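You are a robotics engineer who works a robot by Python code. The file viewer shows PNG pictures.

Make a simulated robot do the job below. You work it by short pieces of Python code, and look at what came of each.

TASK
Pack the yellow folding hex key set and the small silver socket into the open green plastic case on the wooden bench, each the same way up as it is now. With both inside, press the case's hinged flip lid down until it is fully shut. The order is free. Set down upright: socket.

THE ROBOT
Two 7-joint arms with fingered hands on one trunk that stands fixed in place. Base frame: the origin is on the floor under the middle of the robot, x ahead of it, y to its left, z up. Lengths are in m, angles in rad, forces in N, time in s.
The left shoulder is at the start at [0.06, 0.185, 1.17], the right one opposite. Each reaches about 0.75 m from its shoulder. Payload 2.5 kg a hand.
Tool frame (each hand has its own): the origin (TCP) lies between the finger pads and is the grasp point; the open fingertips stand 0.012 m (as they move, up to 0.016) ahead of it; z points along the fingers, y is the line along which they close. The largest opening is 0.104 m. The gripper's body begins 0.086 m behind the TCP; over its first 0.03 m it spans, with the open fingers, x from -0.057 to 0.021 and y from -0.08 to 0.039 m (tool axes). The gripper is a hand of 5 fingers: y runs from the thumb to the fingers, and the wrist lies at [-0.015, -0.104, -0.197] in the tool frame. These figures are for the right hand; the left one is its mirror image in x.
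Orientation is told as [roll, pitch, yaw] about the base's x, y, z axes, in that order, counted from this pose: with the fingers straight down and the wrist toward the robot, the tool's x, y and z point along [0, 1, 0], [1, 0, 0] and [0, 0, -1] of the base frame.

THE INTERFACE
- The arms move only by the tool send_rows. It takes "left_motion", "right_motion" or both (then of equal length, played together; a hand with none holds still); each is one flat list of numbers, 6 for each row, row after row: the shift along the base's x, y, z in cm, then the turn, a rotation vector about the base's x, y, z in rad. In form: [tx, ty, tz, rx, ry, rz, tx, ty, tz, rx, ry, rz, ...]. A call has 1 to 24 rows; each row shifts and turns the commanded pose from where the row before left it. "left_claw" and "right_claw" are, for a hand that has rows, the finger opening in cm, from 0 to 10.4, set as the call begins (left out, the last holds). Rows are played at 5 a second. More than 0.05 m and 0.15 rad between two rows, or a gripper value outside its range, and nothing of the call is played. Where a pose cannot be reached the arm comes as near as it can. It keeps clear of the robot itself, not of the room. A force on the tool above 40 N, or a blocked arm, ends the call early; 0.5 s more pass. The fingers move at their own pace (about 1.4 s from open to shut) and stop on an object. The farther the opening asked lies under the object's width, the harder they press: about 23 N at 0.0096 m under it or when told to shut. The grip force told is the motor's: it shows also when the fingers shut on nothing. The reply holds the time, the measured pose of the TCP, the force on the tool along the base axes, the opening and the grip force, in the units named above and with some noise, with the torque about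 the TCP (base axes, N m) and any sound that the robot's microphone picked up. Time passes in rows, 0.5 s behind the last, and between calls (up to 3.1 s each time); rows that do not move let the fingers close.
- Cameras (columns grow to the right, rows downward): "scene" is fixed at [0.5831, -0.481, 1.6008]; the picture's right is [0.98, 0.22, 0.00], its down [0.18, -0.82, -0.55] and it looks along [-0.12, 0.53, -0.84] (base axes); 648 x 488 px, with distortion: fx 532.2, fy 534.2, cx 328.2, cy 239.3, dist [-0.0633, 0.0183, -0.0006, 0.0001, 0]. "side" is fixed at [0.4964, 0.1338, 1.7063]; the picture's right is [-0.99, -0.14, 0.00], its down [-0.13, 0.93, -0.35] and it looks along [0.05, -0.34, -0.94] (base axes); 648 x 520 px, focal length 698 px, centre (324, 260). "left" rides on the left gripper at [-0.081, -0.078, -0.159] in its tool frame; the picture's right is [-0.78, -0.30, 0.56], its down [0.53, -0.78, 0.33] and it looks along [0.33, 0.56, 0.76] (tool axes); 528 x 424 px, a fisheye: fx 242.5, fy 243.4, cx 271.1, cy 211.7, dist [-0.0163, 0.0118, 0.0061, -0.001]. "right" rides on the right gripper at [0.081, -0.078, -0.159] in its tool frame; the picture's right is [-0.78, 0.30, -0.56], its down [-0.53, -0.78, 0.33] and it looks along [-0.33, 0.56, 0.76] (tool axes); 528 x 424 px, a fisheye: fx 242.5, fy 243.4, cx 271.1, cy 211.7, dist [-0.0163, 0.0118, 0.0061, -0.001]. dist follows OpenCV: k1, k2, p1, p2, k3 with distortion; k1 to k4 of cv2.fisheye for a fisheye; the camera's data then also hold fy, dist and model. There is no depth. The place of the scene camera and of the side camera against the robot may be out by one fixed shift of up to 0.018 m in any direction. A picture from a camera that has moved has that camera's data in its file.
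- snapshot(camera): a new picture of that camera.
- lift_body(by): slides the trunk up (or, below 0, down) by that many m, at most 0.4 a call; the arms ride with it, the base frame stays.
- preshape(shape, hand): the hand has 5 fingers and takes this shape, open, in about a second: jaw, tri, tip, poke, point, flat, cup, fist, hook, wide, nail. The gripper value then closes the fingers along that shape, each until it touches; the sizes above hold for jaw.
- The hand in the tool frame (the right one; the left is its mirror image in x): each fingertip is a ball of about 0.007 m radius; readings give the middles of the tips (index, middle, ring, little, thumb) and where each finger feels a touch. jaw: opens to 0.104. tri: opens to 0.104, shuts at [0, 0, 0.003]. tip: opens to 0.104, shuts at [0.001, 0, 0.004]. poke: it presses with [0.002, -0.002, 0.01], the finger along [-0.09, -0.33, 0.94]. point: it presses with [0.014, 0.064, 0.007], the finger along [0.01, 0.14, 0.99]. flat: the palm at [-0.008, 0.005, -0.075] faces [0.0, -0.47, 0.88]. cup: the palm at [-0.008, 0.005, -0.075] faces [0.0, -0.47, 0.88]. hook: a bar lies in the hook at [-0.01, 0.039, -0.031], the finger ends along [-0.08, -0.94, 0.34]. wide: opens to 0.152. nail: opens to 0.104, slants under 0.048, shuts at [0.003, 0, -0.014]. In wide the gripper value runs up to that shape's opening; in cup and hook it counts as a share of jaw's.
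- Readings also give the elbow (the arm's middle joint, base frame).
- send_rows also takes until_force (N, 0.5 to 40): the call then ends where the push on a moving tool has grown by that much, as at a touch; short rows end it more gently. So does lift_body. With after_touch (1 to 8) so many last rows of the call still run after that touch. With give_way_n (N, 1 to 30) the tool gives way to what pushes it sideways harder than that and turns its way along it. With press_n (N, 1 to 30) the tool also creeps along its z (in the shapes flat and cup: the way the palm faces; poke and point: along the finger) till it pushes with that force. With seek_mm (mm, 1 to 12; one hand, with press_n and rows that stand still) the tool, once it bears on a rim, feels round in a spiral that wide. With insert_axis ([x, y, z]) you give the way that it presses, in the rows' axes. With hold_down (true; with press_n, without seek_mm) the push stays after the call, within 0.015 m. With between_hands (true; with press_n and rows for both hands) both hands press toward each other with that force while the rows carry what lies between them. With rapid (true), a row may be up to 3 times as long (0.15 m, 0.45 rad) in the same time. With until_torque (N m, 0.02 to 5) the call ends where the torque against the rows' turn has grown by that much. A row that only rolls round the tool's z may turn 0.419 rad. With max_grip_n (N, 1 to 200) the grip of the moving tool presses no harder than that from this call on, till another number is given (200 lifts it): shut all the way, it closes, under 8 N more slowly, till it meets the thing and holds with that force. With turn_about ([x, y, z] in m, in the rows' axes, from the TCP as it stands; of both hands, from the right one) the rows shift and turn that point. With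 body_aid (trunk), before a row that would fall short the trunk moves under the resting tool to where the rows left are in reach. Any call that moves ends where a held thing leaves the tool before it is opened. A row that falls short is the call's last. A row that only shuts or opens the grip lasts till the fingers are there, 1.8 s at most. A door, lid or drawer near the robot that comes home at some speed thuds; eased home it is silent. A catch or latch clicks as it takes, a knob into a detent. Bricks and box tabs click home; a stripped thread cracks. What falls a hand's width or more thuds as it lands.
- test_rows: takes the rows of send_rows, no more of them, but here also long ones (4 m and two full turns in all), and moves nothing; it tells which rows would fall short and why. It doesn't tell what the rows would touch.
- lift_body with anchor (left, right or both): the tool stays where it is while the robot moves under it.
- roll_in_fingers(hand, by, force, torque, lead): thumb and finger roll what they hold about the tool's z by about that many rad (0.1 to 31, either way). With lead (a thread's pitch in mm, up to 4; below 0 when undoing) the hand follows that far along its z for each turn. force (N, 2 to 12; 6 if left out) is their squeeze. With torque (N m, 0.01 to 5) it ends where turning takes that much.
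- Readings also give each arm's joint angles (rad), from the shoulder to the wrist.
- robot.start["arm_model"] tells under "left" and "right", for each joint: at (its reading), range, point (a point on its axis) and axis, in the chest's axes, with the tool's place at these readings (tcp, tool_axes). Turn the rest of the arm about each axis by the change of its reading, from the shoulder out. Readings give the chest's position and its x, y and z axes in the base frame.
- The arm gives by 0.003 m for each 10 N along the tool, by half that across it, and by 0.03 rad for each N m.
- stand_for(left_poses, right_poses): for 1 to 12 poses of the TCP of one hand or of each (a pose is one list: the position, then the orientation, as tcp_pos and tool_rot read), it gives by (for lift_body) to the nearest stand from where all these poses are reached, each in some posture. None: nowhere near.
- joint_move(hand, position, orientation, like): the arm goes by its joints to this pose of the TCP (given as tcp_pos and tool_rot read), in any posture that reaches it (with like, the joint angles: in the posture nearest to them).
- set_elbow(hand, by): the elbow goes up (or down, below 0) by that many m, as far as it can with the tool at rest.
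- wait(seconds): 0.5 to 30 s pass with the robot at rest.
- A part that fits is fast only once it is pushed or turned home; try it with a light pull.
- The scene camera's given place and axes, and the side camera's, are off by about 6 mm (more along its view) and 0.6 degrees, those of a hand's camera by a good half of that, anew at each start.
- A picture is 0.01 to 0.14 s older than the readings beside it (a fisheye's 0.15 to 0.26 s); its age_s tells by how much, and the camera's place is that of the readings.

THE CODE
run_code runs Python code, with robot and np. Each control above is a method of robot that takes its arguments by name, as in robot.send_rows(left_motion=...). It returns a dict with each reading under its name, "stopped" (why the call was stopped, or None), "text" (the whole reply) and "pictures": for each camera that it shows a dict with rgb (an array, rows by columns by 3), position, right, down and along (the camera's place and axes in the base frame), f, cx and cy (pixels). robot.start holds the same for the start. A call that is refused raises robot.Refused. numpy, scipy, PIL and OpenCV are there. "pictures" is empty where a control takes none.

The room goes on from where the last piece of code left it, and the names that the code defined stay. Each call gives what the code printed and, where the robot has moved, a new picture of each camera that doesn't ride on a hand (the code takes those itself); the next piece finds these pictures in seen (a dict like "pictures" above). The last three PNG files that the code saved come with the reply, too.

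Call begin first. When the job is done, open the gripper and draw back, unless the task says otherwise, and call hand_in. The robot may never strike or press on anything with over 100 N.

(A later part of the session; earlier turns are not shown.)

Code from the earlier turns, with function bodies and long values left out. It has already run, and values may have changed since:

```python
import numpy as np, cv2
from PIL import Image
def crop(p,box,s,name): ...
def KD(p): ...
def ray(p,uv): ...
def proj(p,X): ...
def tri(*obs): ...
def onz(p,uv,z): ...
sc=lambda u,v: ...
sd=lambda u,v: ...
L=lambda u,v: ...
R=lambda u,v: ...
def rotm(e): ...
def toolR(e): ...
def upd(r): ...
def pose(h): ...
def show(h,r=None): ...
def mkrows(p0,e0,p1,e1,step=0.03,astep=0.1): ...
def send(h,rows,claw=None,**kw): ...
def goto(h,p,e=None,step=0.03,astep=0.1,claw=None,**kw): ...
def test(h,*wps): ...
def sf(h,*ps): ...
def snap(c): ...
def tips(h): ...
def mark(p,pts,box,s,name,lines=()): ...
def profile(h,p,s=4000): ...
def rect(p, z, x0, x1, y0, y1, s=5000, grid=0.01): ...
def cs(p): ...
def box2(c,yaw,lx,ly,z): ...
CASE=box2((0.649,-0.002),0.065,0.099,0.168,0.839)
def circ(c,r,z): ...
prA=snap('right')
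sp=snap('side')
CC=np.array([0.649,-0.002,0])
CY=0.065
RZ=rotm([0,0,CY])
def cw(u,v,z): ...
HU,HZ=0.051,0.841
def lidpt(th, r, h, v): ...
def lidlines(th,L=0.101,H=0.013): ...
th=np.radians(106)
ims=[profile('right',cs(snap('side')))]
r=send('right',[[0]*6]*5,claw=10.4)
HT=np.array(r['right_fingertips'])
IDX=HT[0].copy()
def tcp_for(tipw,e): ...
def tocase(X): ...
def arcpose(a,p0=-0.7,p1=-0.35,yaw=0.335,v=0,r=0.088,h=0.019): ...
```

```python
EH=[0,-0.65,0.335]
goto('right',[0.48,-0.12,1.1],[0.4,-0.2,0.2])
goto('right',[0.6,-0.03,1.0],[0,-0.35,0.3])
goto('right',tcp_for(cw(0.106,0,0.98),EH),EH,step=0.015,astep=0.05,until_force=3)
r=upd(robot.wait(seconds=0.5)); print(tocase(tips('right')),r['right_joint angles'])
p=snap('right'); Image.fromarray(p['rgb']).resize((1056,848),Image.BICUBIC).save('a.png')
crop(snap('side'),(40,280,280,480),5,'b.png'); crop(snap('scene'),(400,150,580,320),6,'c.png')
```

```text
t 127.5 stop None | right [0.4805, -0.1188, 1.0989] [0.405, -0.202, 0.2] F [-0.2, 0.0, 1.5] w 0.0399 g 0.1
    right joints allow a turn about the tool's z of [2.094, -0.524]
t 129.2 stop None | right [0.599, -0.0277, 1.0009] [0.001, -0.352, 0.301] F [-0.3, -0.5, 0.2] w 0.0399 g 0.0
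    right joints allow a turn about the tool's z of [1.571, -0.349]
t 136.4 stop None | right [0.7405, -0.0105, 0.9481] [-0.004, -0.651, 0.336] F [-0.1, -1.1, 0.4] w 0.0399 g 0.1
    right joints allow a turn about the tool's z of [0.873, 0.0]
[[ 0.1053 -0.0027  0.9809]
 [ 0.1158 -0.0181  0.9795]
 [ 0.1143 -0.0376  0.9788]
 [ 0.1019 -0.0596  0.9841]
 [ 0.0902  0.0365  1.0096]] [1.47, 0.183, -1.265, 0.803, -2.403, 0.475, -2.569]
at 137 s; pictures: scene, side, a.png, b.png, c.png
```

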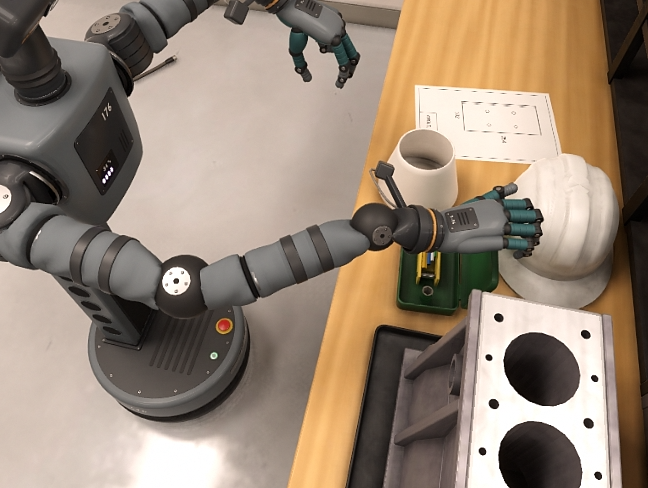

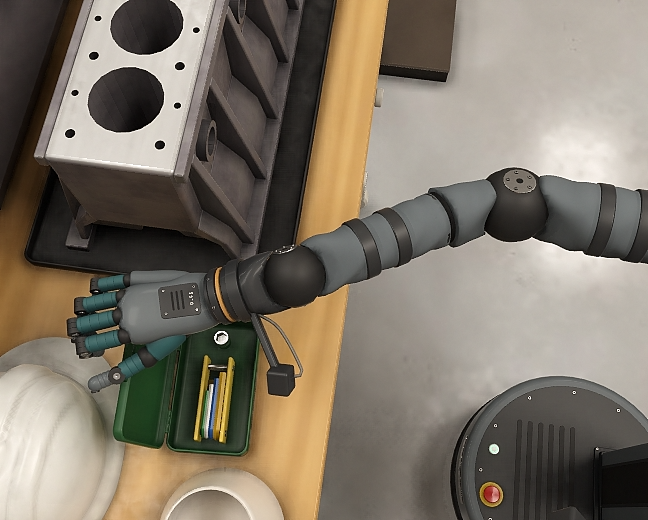

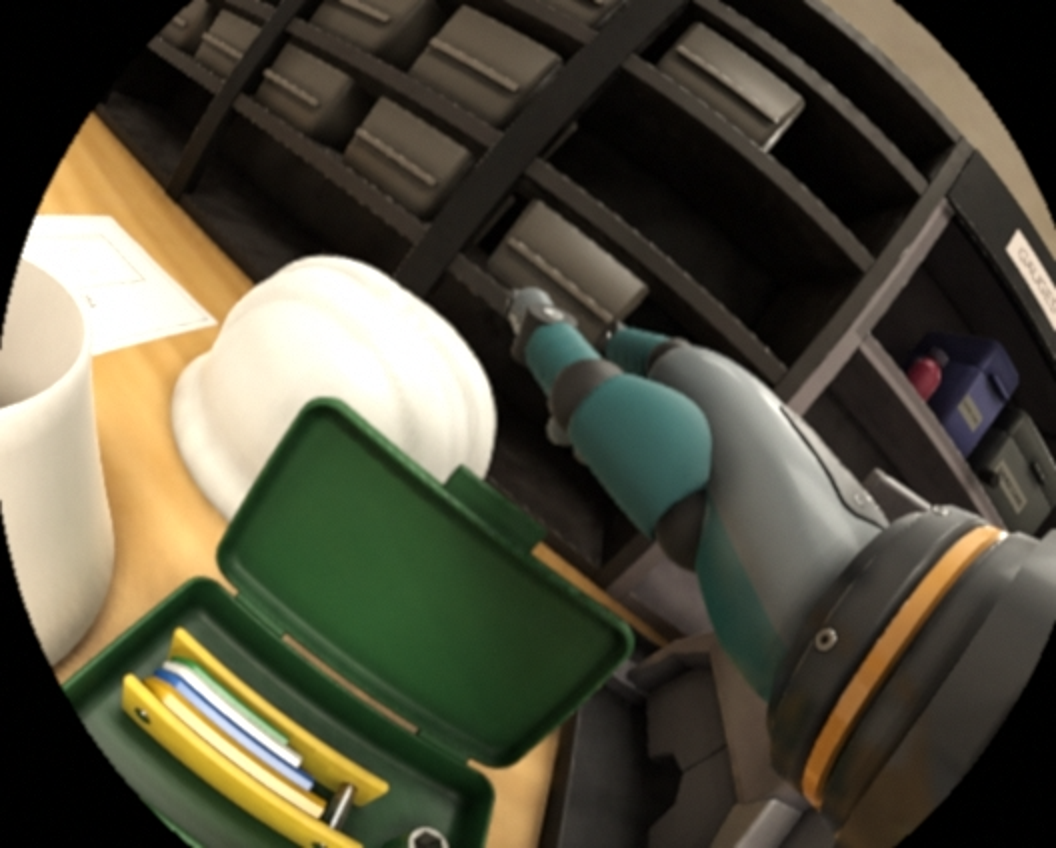

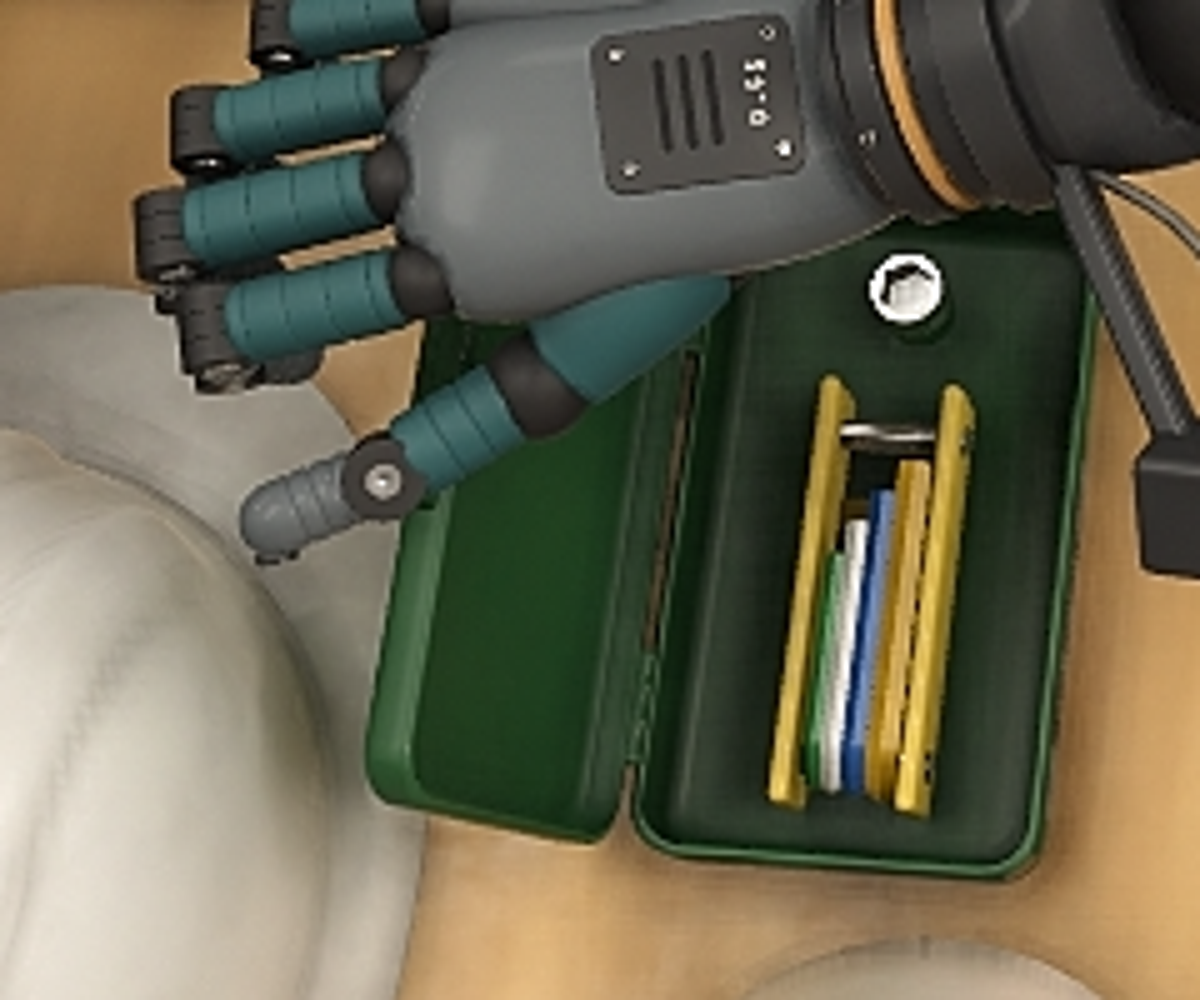

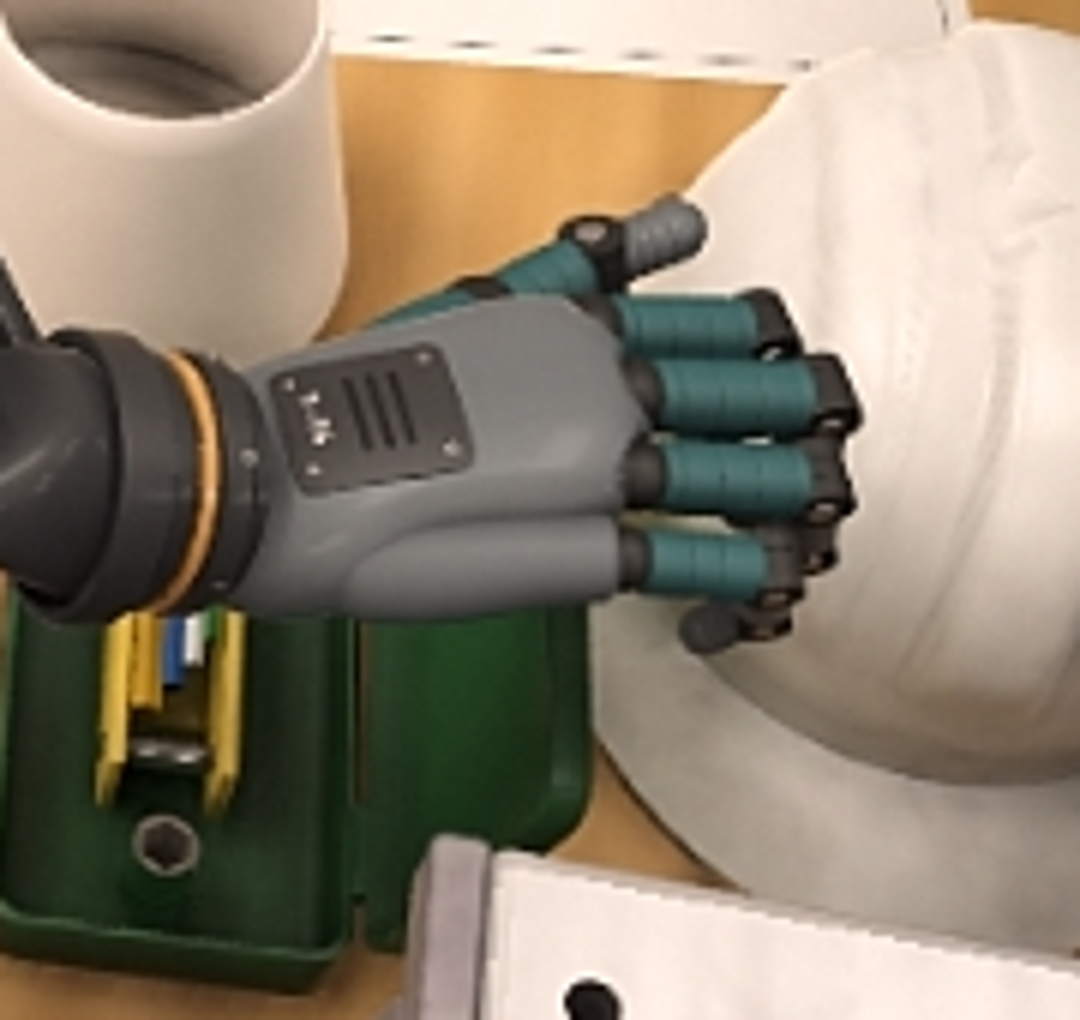

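```python
goto('right',tcp_for(cw(0.106,0.001,0.925),EH),EH,step=0.004,until_force=2)
r=upd(robot.wait(seconds=0.5)); show('right'); print(tocase(tips('right')))
p=snap('right'); Image.fromarray(p['rgb']).resize((1056,848),Image.BICUBIC).save('a.png')
crop(snap('side'),(40,280,280,480),5,'b.png'); crop(snap('scene'),(400,170,580,330),6,'c.png')
```

```text
t 140.3 stop None | right [0.7413, -0.0043, 0.8917] [0.004, -0.653, 0.33] F [0.8, -0.2, -0.8] w 0.0399 g 0.0
    right joints allow a turn about the tool's z of [0.175, 0.0]
t 140.8 stop None | right [0.7413, -0.0045, 0.8916] [0.004, -0.65, 0.332] F [-0.6, 1.2, 0.0] w 0.0399 g 0.1
    left_mean force [0.14, -0.03, -0.13]
    right_mean force [0.1, 0.17, 0.42]
[[ 0.1064  0.003   0.9246]
 [ 0.1168 -0.0124  0.9231]
 [ 0.1154 -0.0319  0.9223]
 [ 0.1031 -0.054   0.9275]
 [ 0.0912  0.0421  0.9536]]
at 141 s; pictures: scene, side, a.png, b.png, c.png
```

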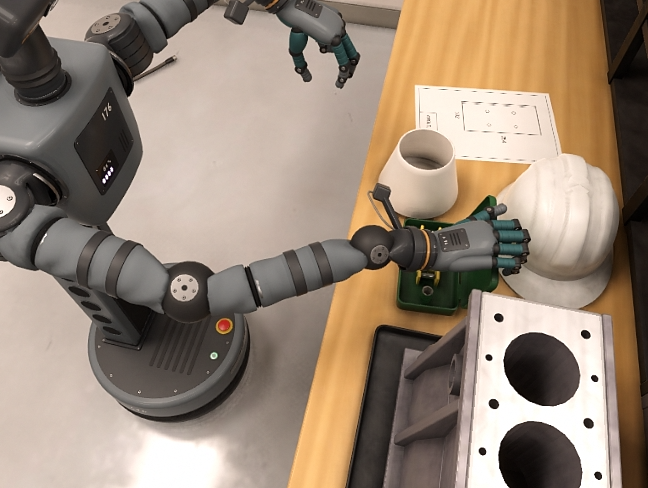

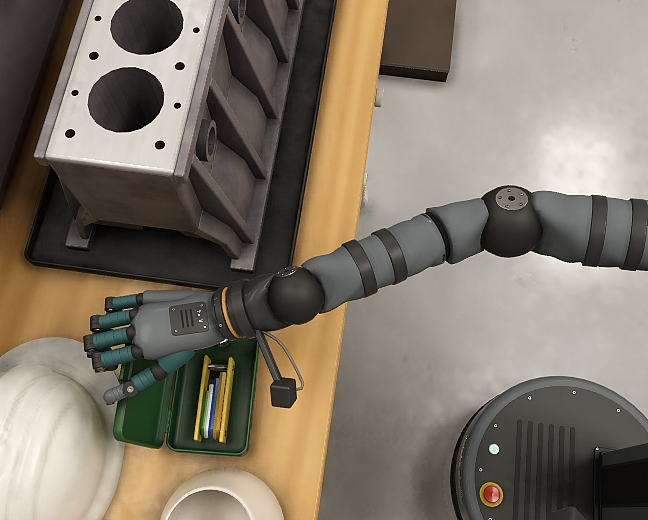

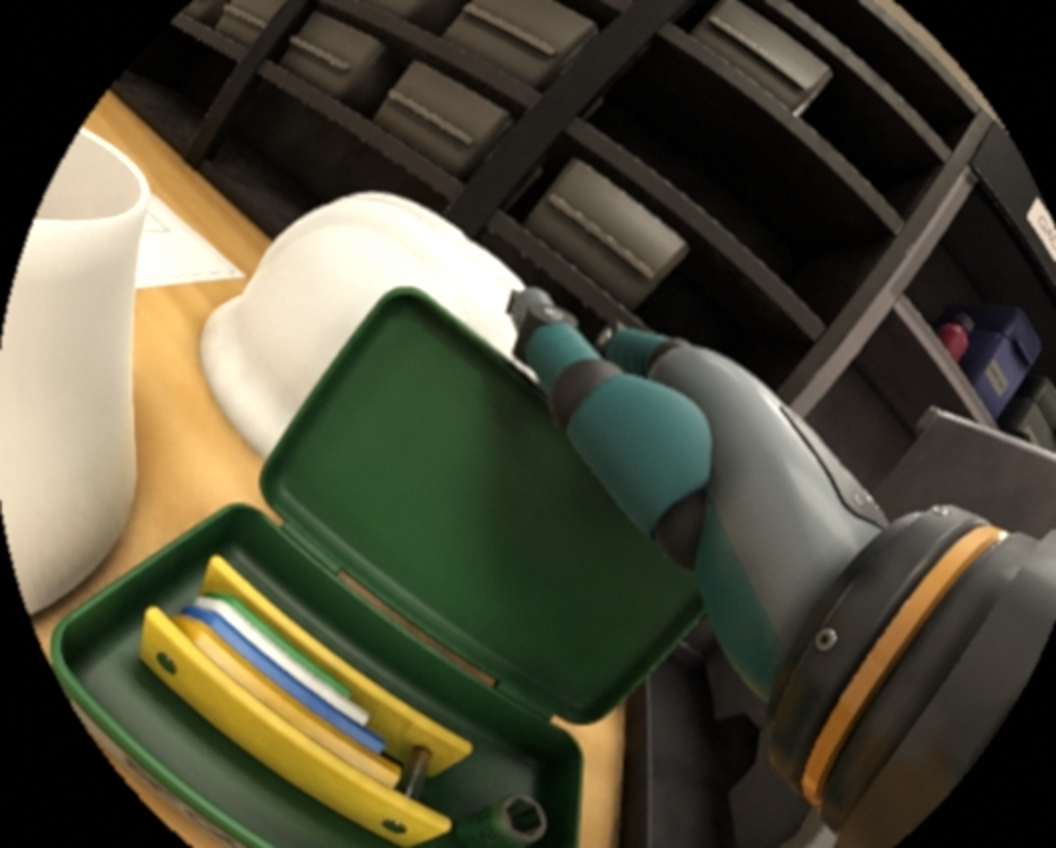

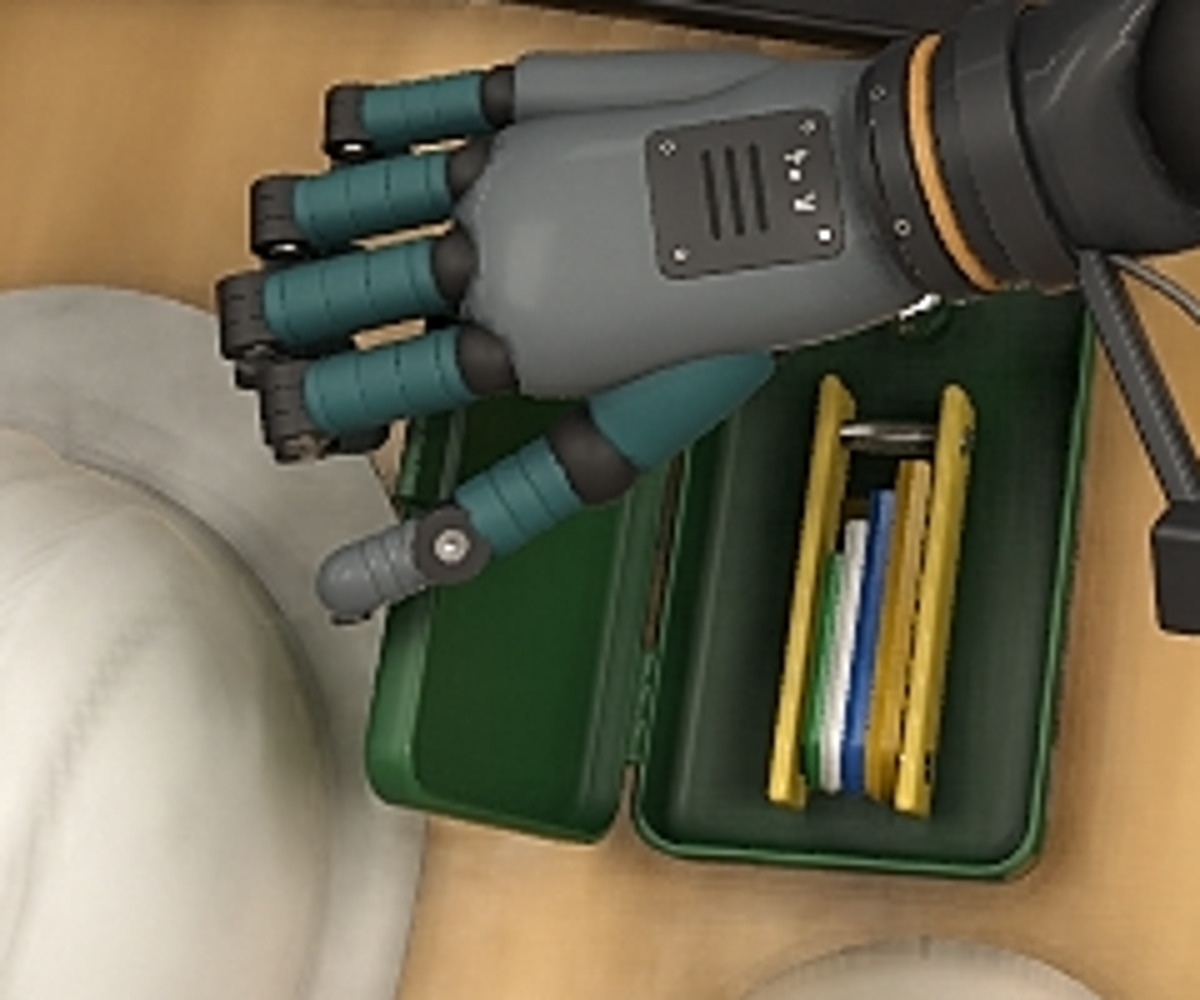

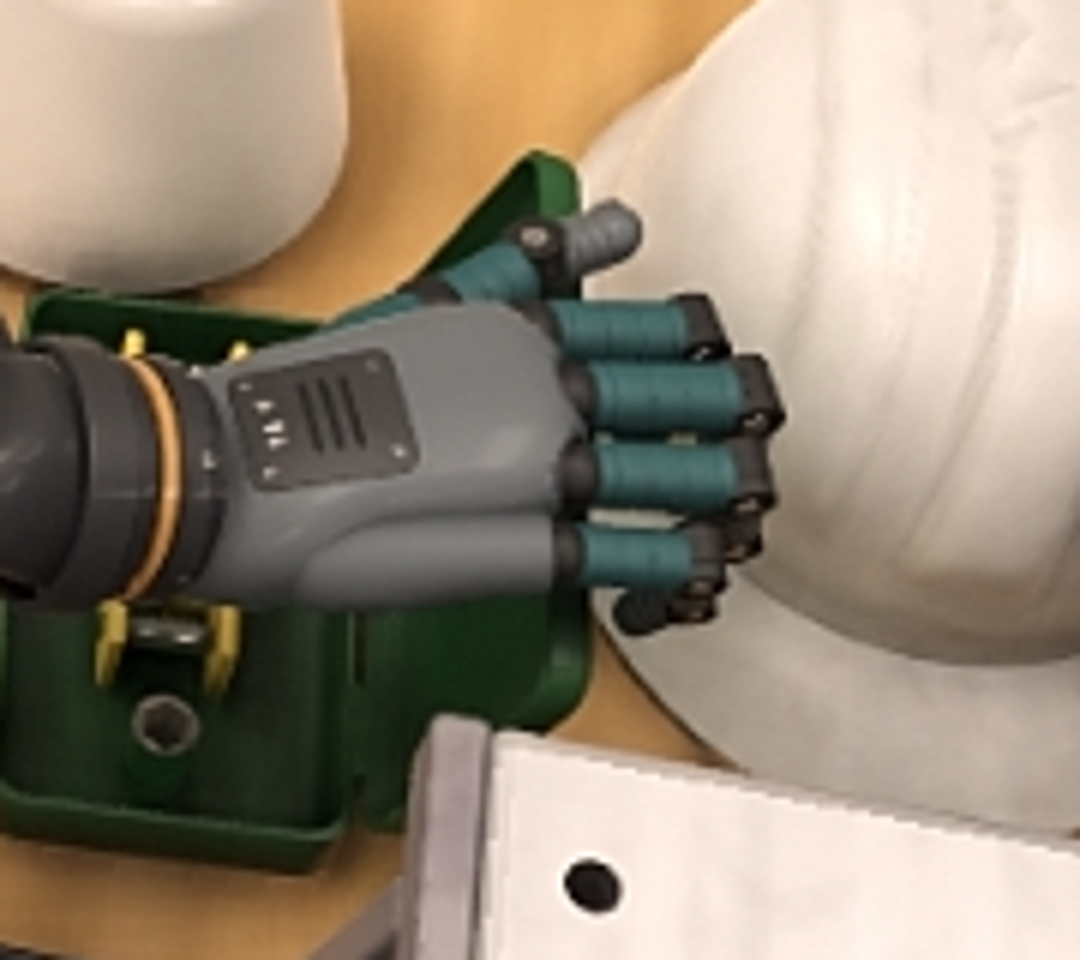

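```python
def path(h,wps,step=0.004,astep=0.04,**kw):
    p0,e0=pose(h); rows=[]
    for p,e in wps:
        rows+=mkrows(p0,e0,p,e,step,astep); p0,e0=np.array(p),np.array(e)
    r=send(h,rows,**kw); show(h); return r
AP=lambda a:arcpose(a,-0.65,-0.3,0.335,v=0.001,r=0.09,h=0.021)
path('right',[AP(a) for a in (105,100,95,90)],step=0.003,until_force=3)
r=upd(robot.wait(seconds=0.6)); show('right'); print(tocase(tips('right')))
def views(th):
    L=lidlines(np.radians(th),0.1,0.012)+[CASE]
    mark(snap('right'),[],(0,100,400,424),3,'a.png',L)
    mark(cs(snap('side')),[],(70,280,290,480),5,'b.png',L)
views(90)
```

```text
t 144.5 stop None | right [0.7063, -0.0112, 0.8998] [0.001, -0.582, 0.332] F [0.5, -0.1, 0.0] w 0.0399 g 0.0
    right joints allow a turn about the tool's z of [1.222, -0.175]
t 145.1 stop None | right [0.7062, -0.0109, 0.8998] [-0.001, -0.58, 0.335] F [0.6, -0.4, -0.7] w 0.0399 g 0.1
    left_mean force [-0.06, -0.03, -0.48]
    right_mean force [-0.17, -0.24, -0.2]
[[ 7.310e-02 -5.000e-04  9.315e-01]
 [ 8.340e-02 -1.590e-02  9.297e-01]
 [ 8.200e-02 -3.530e-02  9.294e-01]
 [ 7.000e-02 -5.730e-02  9.359e-01]
 [ 5.990e-02  3.930e-02  9.606e-01]]
at 145 s; pictures: scene, side, a.png, b.png
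```

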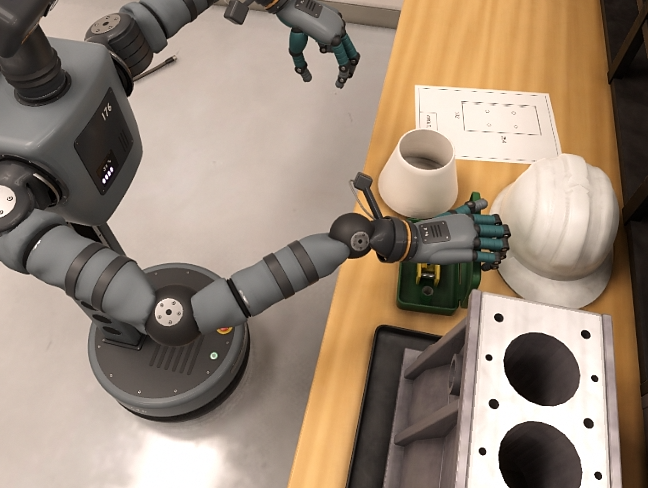

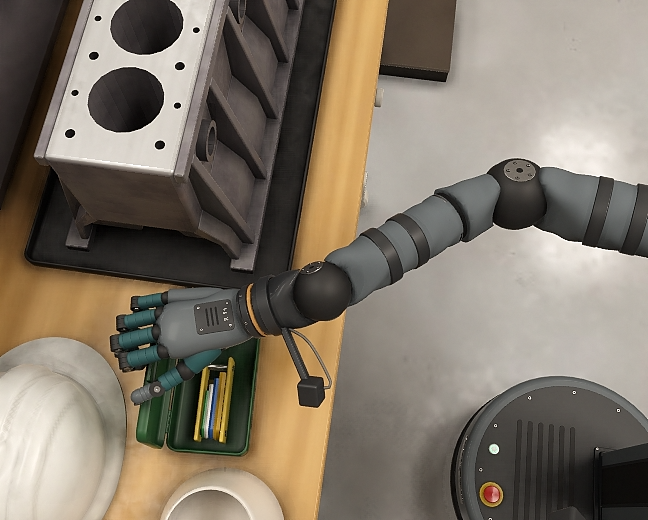

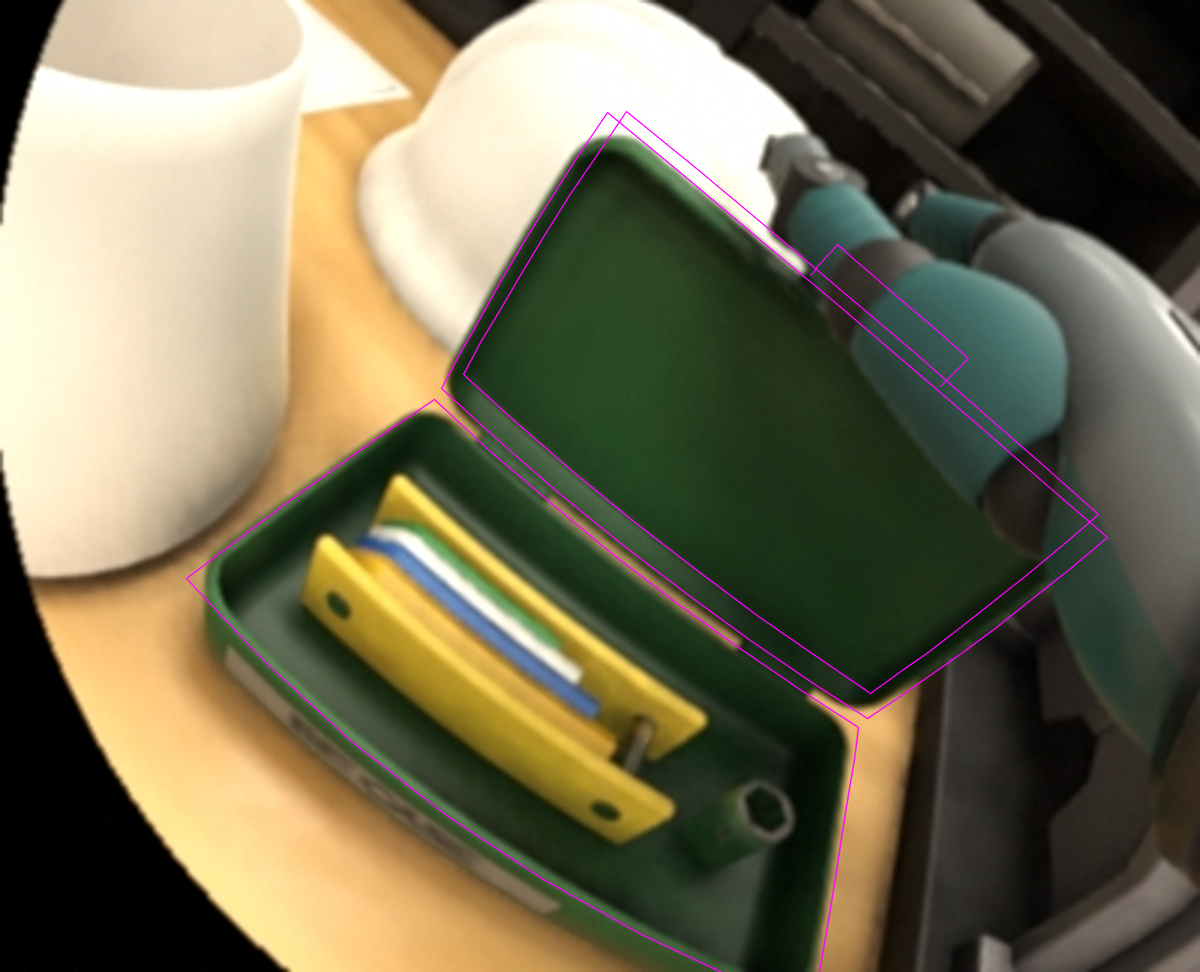

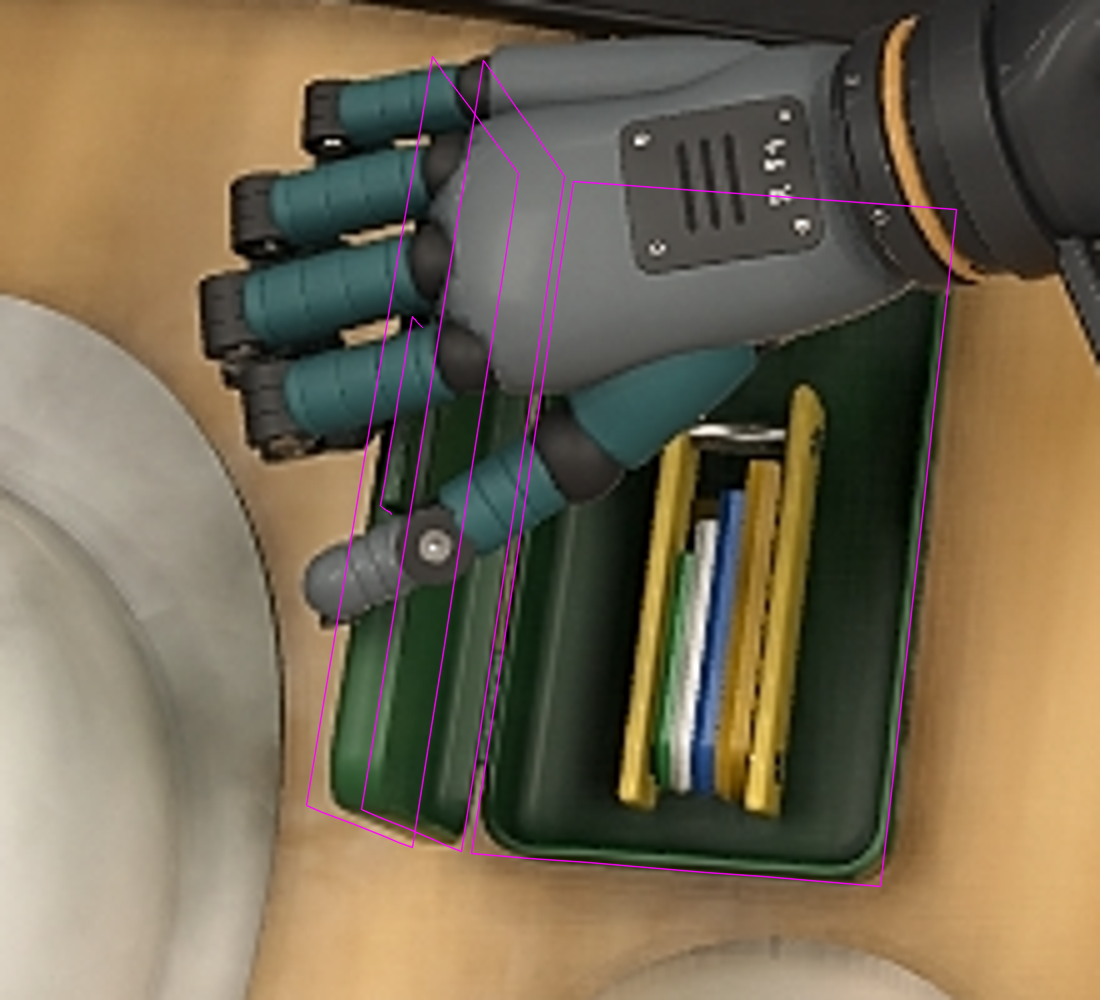

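```python
AP=lambda a:arcpose(a,-0.65,-0.3,0.335,v=0.001,r=float(np.interp(a,[60,90],[0.083,0.089])),h=0.021)
path('right',[AP(a) for a in (85,80,75,70,65,60,55)],step=0.003,until_force=3)
r=upd(robot.wait(seconds=0.6)); show('right'); print(tocase(tips('right')))
views(55)
```

```text
t 150.0 stop None | right [0.6481, -0.0136, 0.892] [-0.003, -0.42, 0.336] F [-0.1, -0.3, 0.2] w 0.0399 g 0.1
    right joints allow a turn about the tool's z of [1.571, -0.349]
    heard thud
t 150.6 stop None | right [0.6481, -0.014, 0.8934] [-0.003, -0.42, 0.336] F [0.8, 0.5, -0.5] w 0.0399 g 0.0
    left_mean force [0.42, 0.11, 0.08]
    right_mean force [-0.07, -0.39, -0.44]
[[ 0.0195  0.0016  0.9216]
 [ 0.0296 -0.0138  0.9189]
 [ 0.0281 -0.0334  0.9197]
 [ 0.0174 -0.055   0.9289]
 [ 0.0108  0.0426  0.9506]]
at 151 s; pictures: scene, side, a.png, b.png
```

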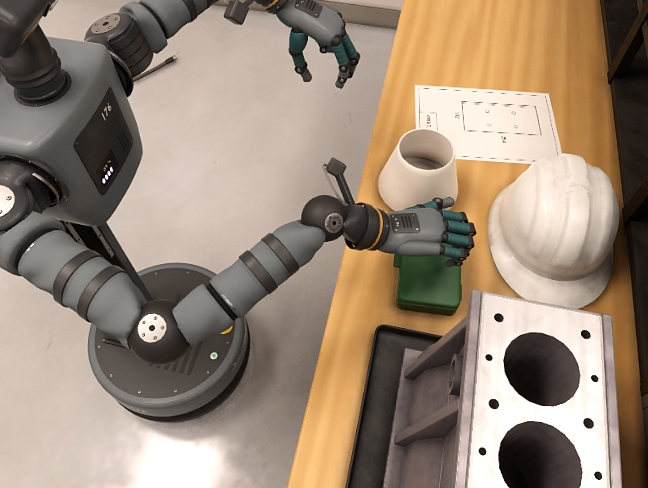

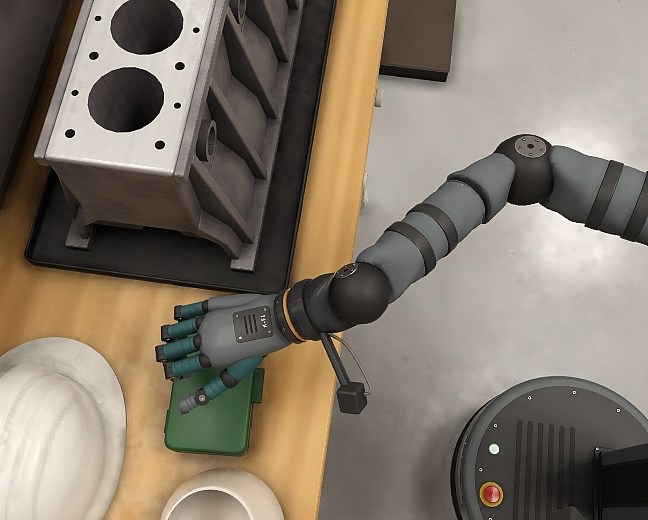

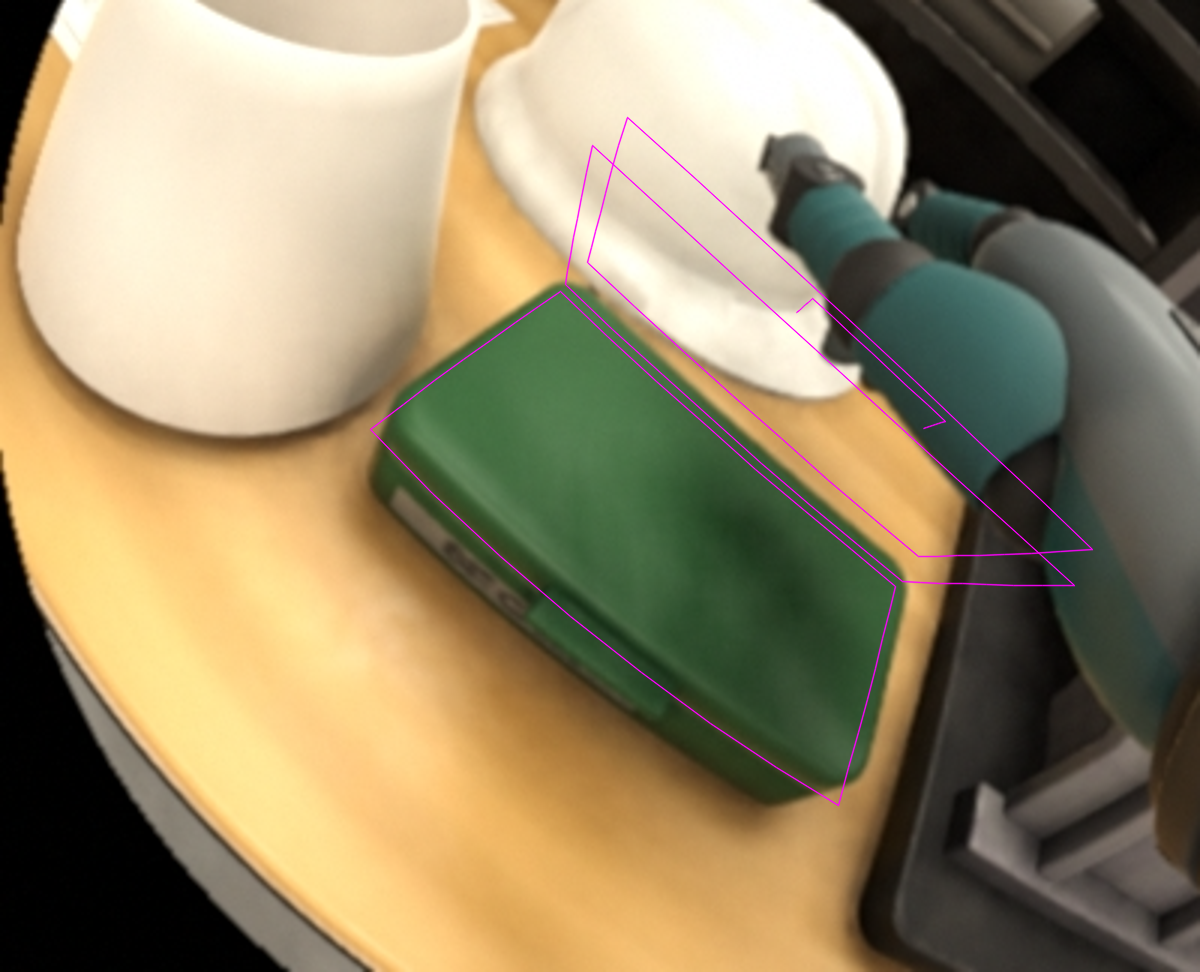

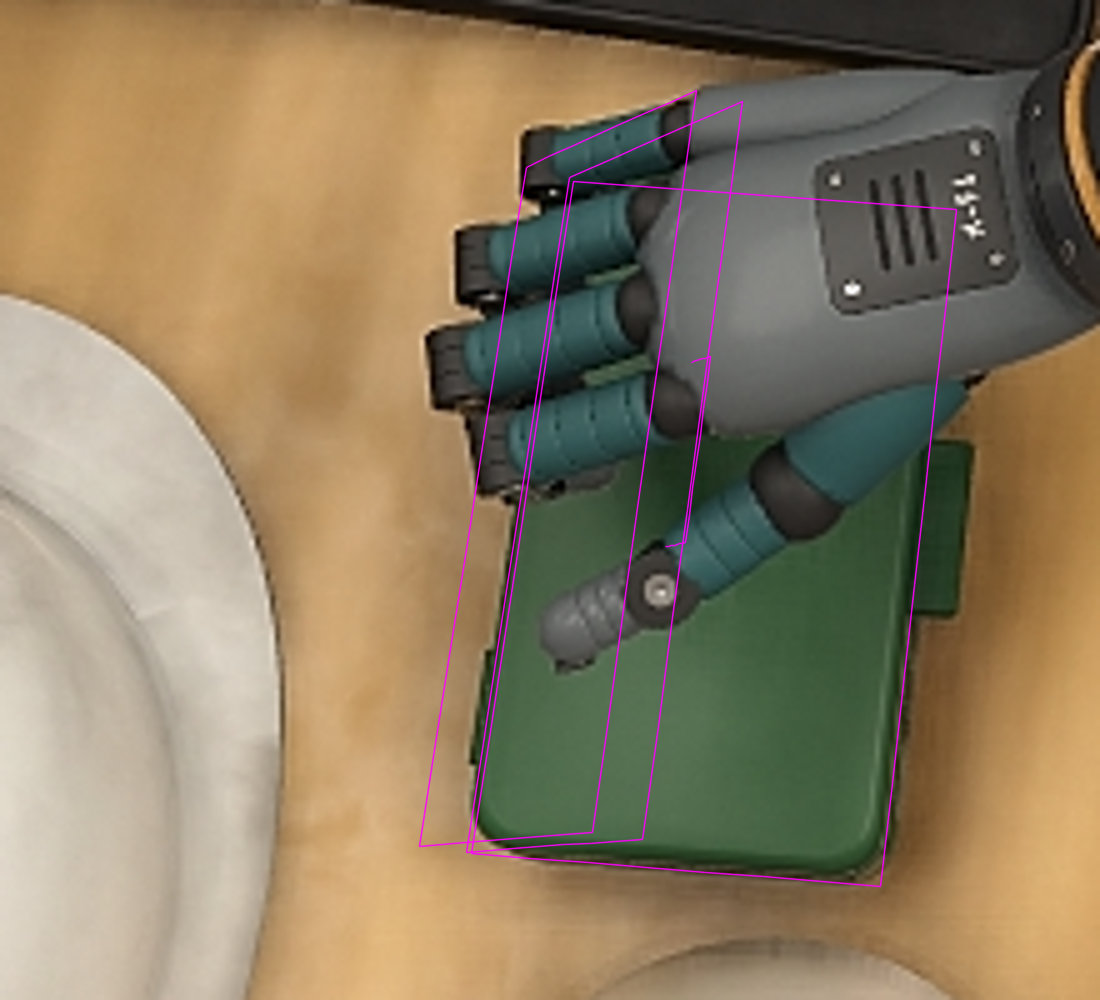

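```python
EQ=[0,-0.3,0.15]
goto('right',[0.60,-0.02,0.95],EQ,step=0.015)
r=upd(robot.preshape(shape='poke',hand='right')); print(r['right_fingertips'])
PK=np.array([0.002,-0.002,0.01])
def poke_tcp(w,e): return np.array(w)-toolR(e)@PK
test('right',(poke_tcp(cw(-0.034,0,0.88),EQ),EQ),(poke_tcp(cw(-0.034,0,0.84),EQ),EQ))
goto('right',poke_tcp(cw(-0.034,0,0.875),EQ),EQ,step=0.012)
r=upd(robot.wait(seconds=0.5)); show('right'); print(tocase(tips('right')))
prB=snap('right'); sideB=snap('side'); sceneB=snap('scene')
crop(prB,(130,130,350,360),5,'a.png'); crop(sceneB,(380,200,480,330),8,'b.png')
```

```text
t 151.9 stop None | right [0.6006, -0.0186, 0.95] [0.0, -0.298, 0.151] F [-0.3, -0.4, 0.4] w 0.0399 g 0.1
    right joints allow a turn about the tool's z of [1.396, -0.524]
[[0.0018, 0.0045, 0.0037], [-0.0089, -0.0039, -0.0457], [-0.0251, -0.0062, -0.0537], [-0.038, -0.0079, -0.0547], [0.0104, 0.0005, -0.0385]]
every row is in reach
right fingertips at the last pose, as now bent (base frame): [[0.618, -0.004, 0.847], [0.598, -0.018, 0.891], [0.595, -0.035, 0.898], [0.595, -0.048, 0.899], [0.601, 0.002, 0.886]]
t 155.1 stop None | right [0.6136, -0.0067, 0.8845] [-0.002, -0.295, 0.149] F [-0.7, -0.7, 0.2] w 0.0003 g 0.0
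    right joints allow a turn about the tool's z of [1.396, -0.524]
t 155.6 stop None | right [0.6132, -0.0065, 0.8848] [0.0, -0.297, 0.15] F [-0.3, -0.5, 1.4] w 0.0003 g 0.1
    left_mean force [-0.4, 0.08, -0.37]
    right_mean force [0.28, 0.01, -0.27]
[[-3.430e-02  7.000e-04  8.833e-01]
 [-5.190e-02 -1.250e-02  9.286e-01]
 [-5.720e-02 -2.900e-02  9.354e-01]
 [-5.940e-02 -4.110e-02  9.412e-01]
 [-5.170e-02  2.400e-03  9.227e-01]]
at 156 s; pictures: scene, side, a.png, b.png
```

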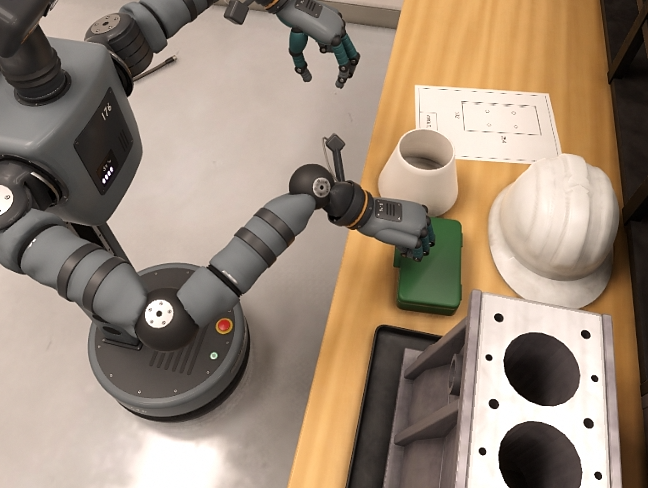

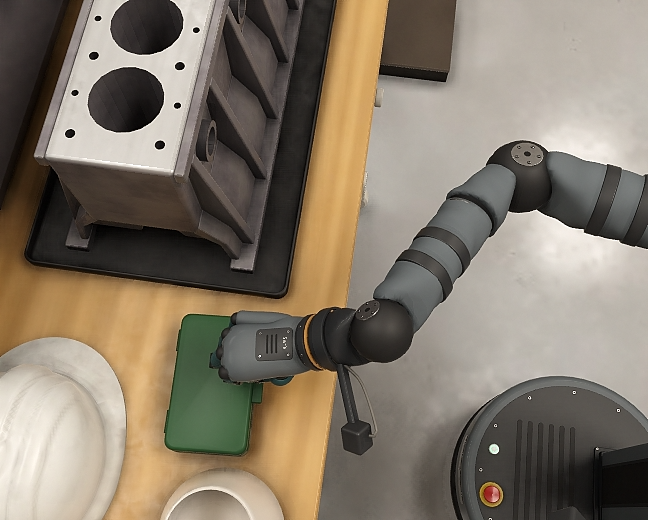

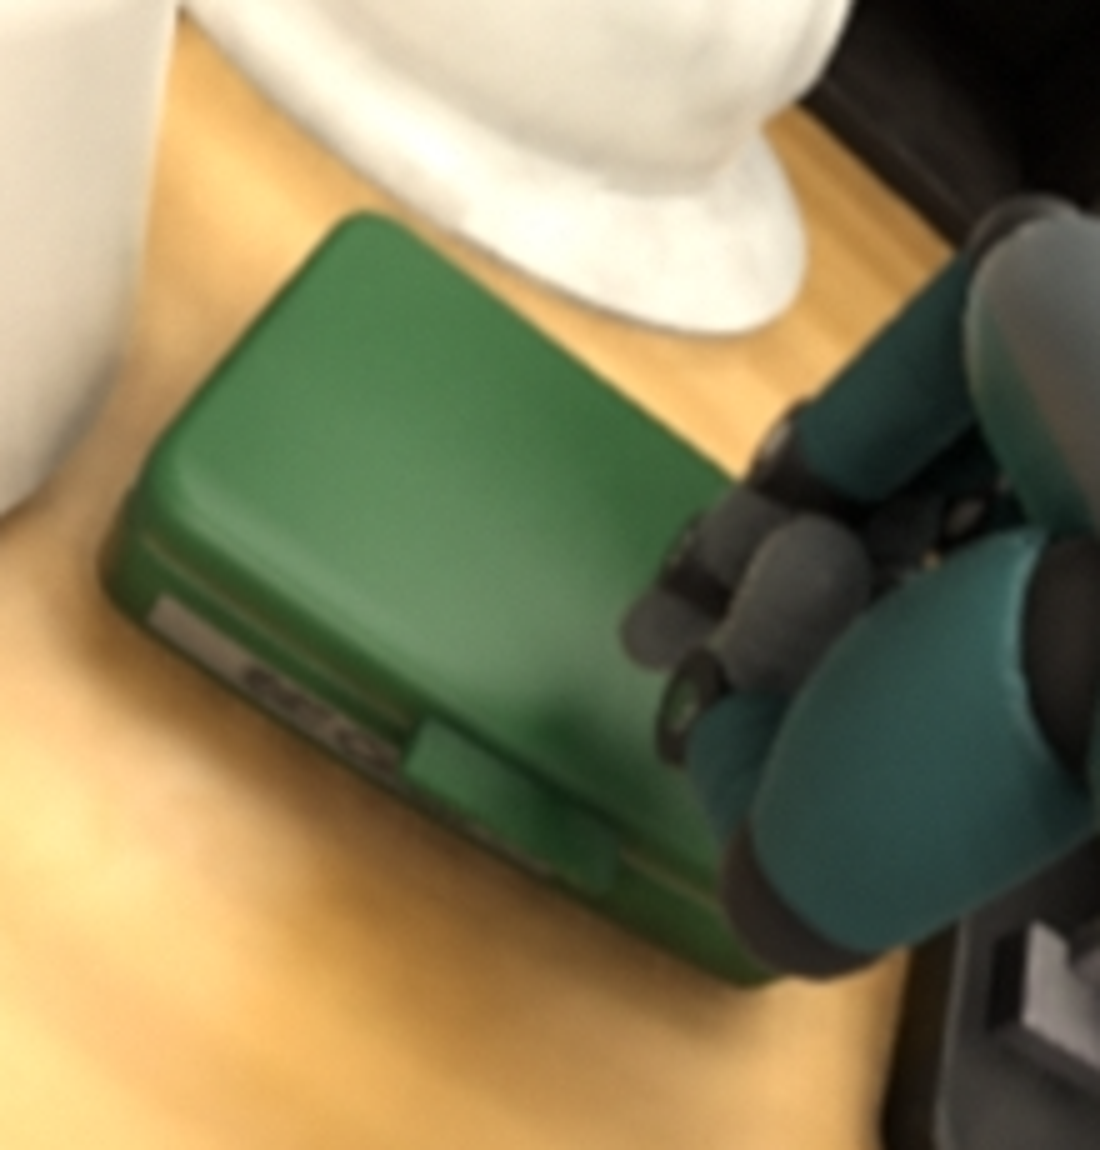

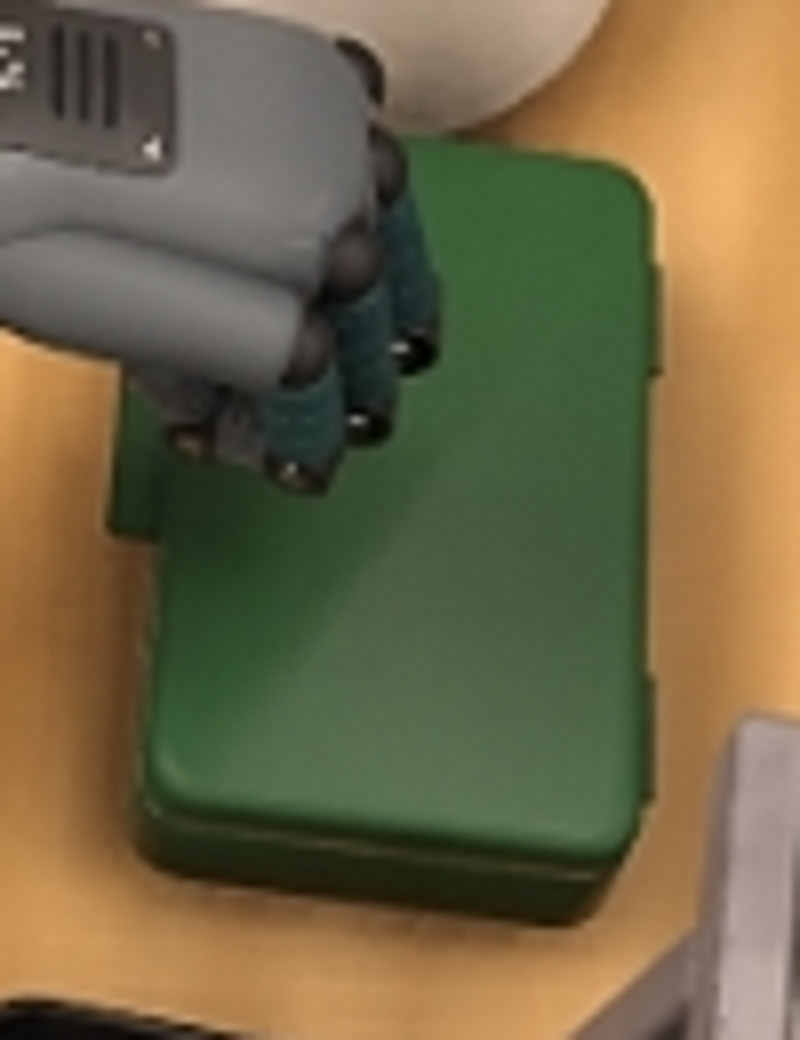

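```python
r=send('right',[[0,0,-0.3,0,0,0]]*4+[[0,0,-0.12,0,0,0]]*14,until_force=2); show('right')
for i in range(12):
    r=send('right',[[0,0,-0.06,0,0,0]]+[[0]*6]*3)
    F=r['right_mean force']; print(r['right_tcp_pos'],F,tocase(tips('right'))[0],r.get('heard'),r.get('right_touch'),r['stopped'])
    if F[2]>14 or r['stopped']: break
prC=snap('right'); sceneC=snap('scene')
crop(prC,(130,130,350,360),5,'a.png'); crop(sceneC,(380,200,480,330),8,'b.png')
```

```text
t 159.1 stop stopped in row 15 (right hand): the force on the tool changed by as much as was asked; the commanded pose now lies on the row's line, as far along as the tool got | right [0.6151, -0.0071, 0.8631] [0.0, -0.297, 0.15] F [0.3, -0.4, 2.7] w 0.0003 g 0.1
    right_touch [[0.0042, 0.0062, 0.0119], None, None, None, None]
    right joints allow a turn about the tool's z of [1.396, -0.524]
    stopped in row 15 (right hand) the force on the tool changed by as much as was asked; the commanded pose now lies on the row's line, as far along as the tool got
[0.6139, -0.0059, 0.8631] [0.25, -0.2, 2.01] [-0.0401  0.0009  0.8603] None [[0.0057, -0.003, 0.0091], None, None, None, None] None
[0.6137, -0.0064, 0.8631] [0.18, 0.28, 2.66] [-4.120e-02  6.000e-04  8.601e-01] None [[0.0061, -0.0042, 0.0094], None, None, None, None] None
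[0.613, -0.0066, 0.8626] [-0.72, -0.02, 3.12] [-3.960e-02  6.000e-04  8.595e-01] None [[0.0059, -0.0013, 0.0091], None, None, None, None] None
[0.6128, -0.0064, 0.8628] [-1.37, -0.25, 3.74] [-3.280e-02 -3.000e-04  8.597e-01] None [[0.0042, 0.0044, 0.0114], None, None, None, None] None
[0.6138, -0.0071, 0.863] [0.1, 0.11, 4.96] [-0.0304 -0.      0.8593] None [[0.0045, 0.0069, 0.0118], None, None, None, None] None
[0.6148, -0.0071, 0.8645] [1.98, -0.37, 5.91] [-3.520e-02  3.000e-04  8.619e-01] None [[0.0046, 0.0021, 0.0107], None, None, None, None] None
[0.6146, -0.007, 0.8644] [1.65, -0.07, 6.18] [-3.750e-02  7.000e-04  8.614e-01] None [[0.0063, -0.001, 0.01], None, None, None, None] None
[0.6136, -0.0069, 0.8629] [2.01, -0.48, 6.79] [-0.046   0.0015  0.8616] None [[0.0096, -0.0107, 0.0059], None, None, None, None] None
[0.6135, -0.0067, 0.8626] [-0.84, 1.19, 7.75] [-4.230e-02 -6.000e-04  8.611e-01] None [[0.0061, -0.0027, 0.0071], None, None, None, None] None
[0.614, -0.0066, 0.8625] [-2.94, -0.13, 8.34] [-3.550e-02  2.000e-04  8.589e-01] None [[0.0051, 0.0013, 0.0102], None, None, None, None] None
[0.6139, -0.0067, 0.8626] [-3.29, 0.25, 9.14] [-3.200e-02 -3.000e-04  8.595e-01] None [[0.0038, 0.0044, 0.011], None, None, None, None] None
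[0.6148, -0.006, 0.8628] [-1.43, -0.25, 9.65] [-2.950e-02 -2.000e-04  8.604e-01] None [[0.0044, 0.0064, 0.0124], None, None, None, None] None
at 173 s; pictures: scene, side, a.png, b.png
```

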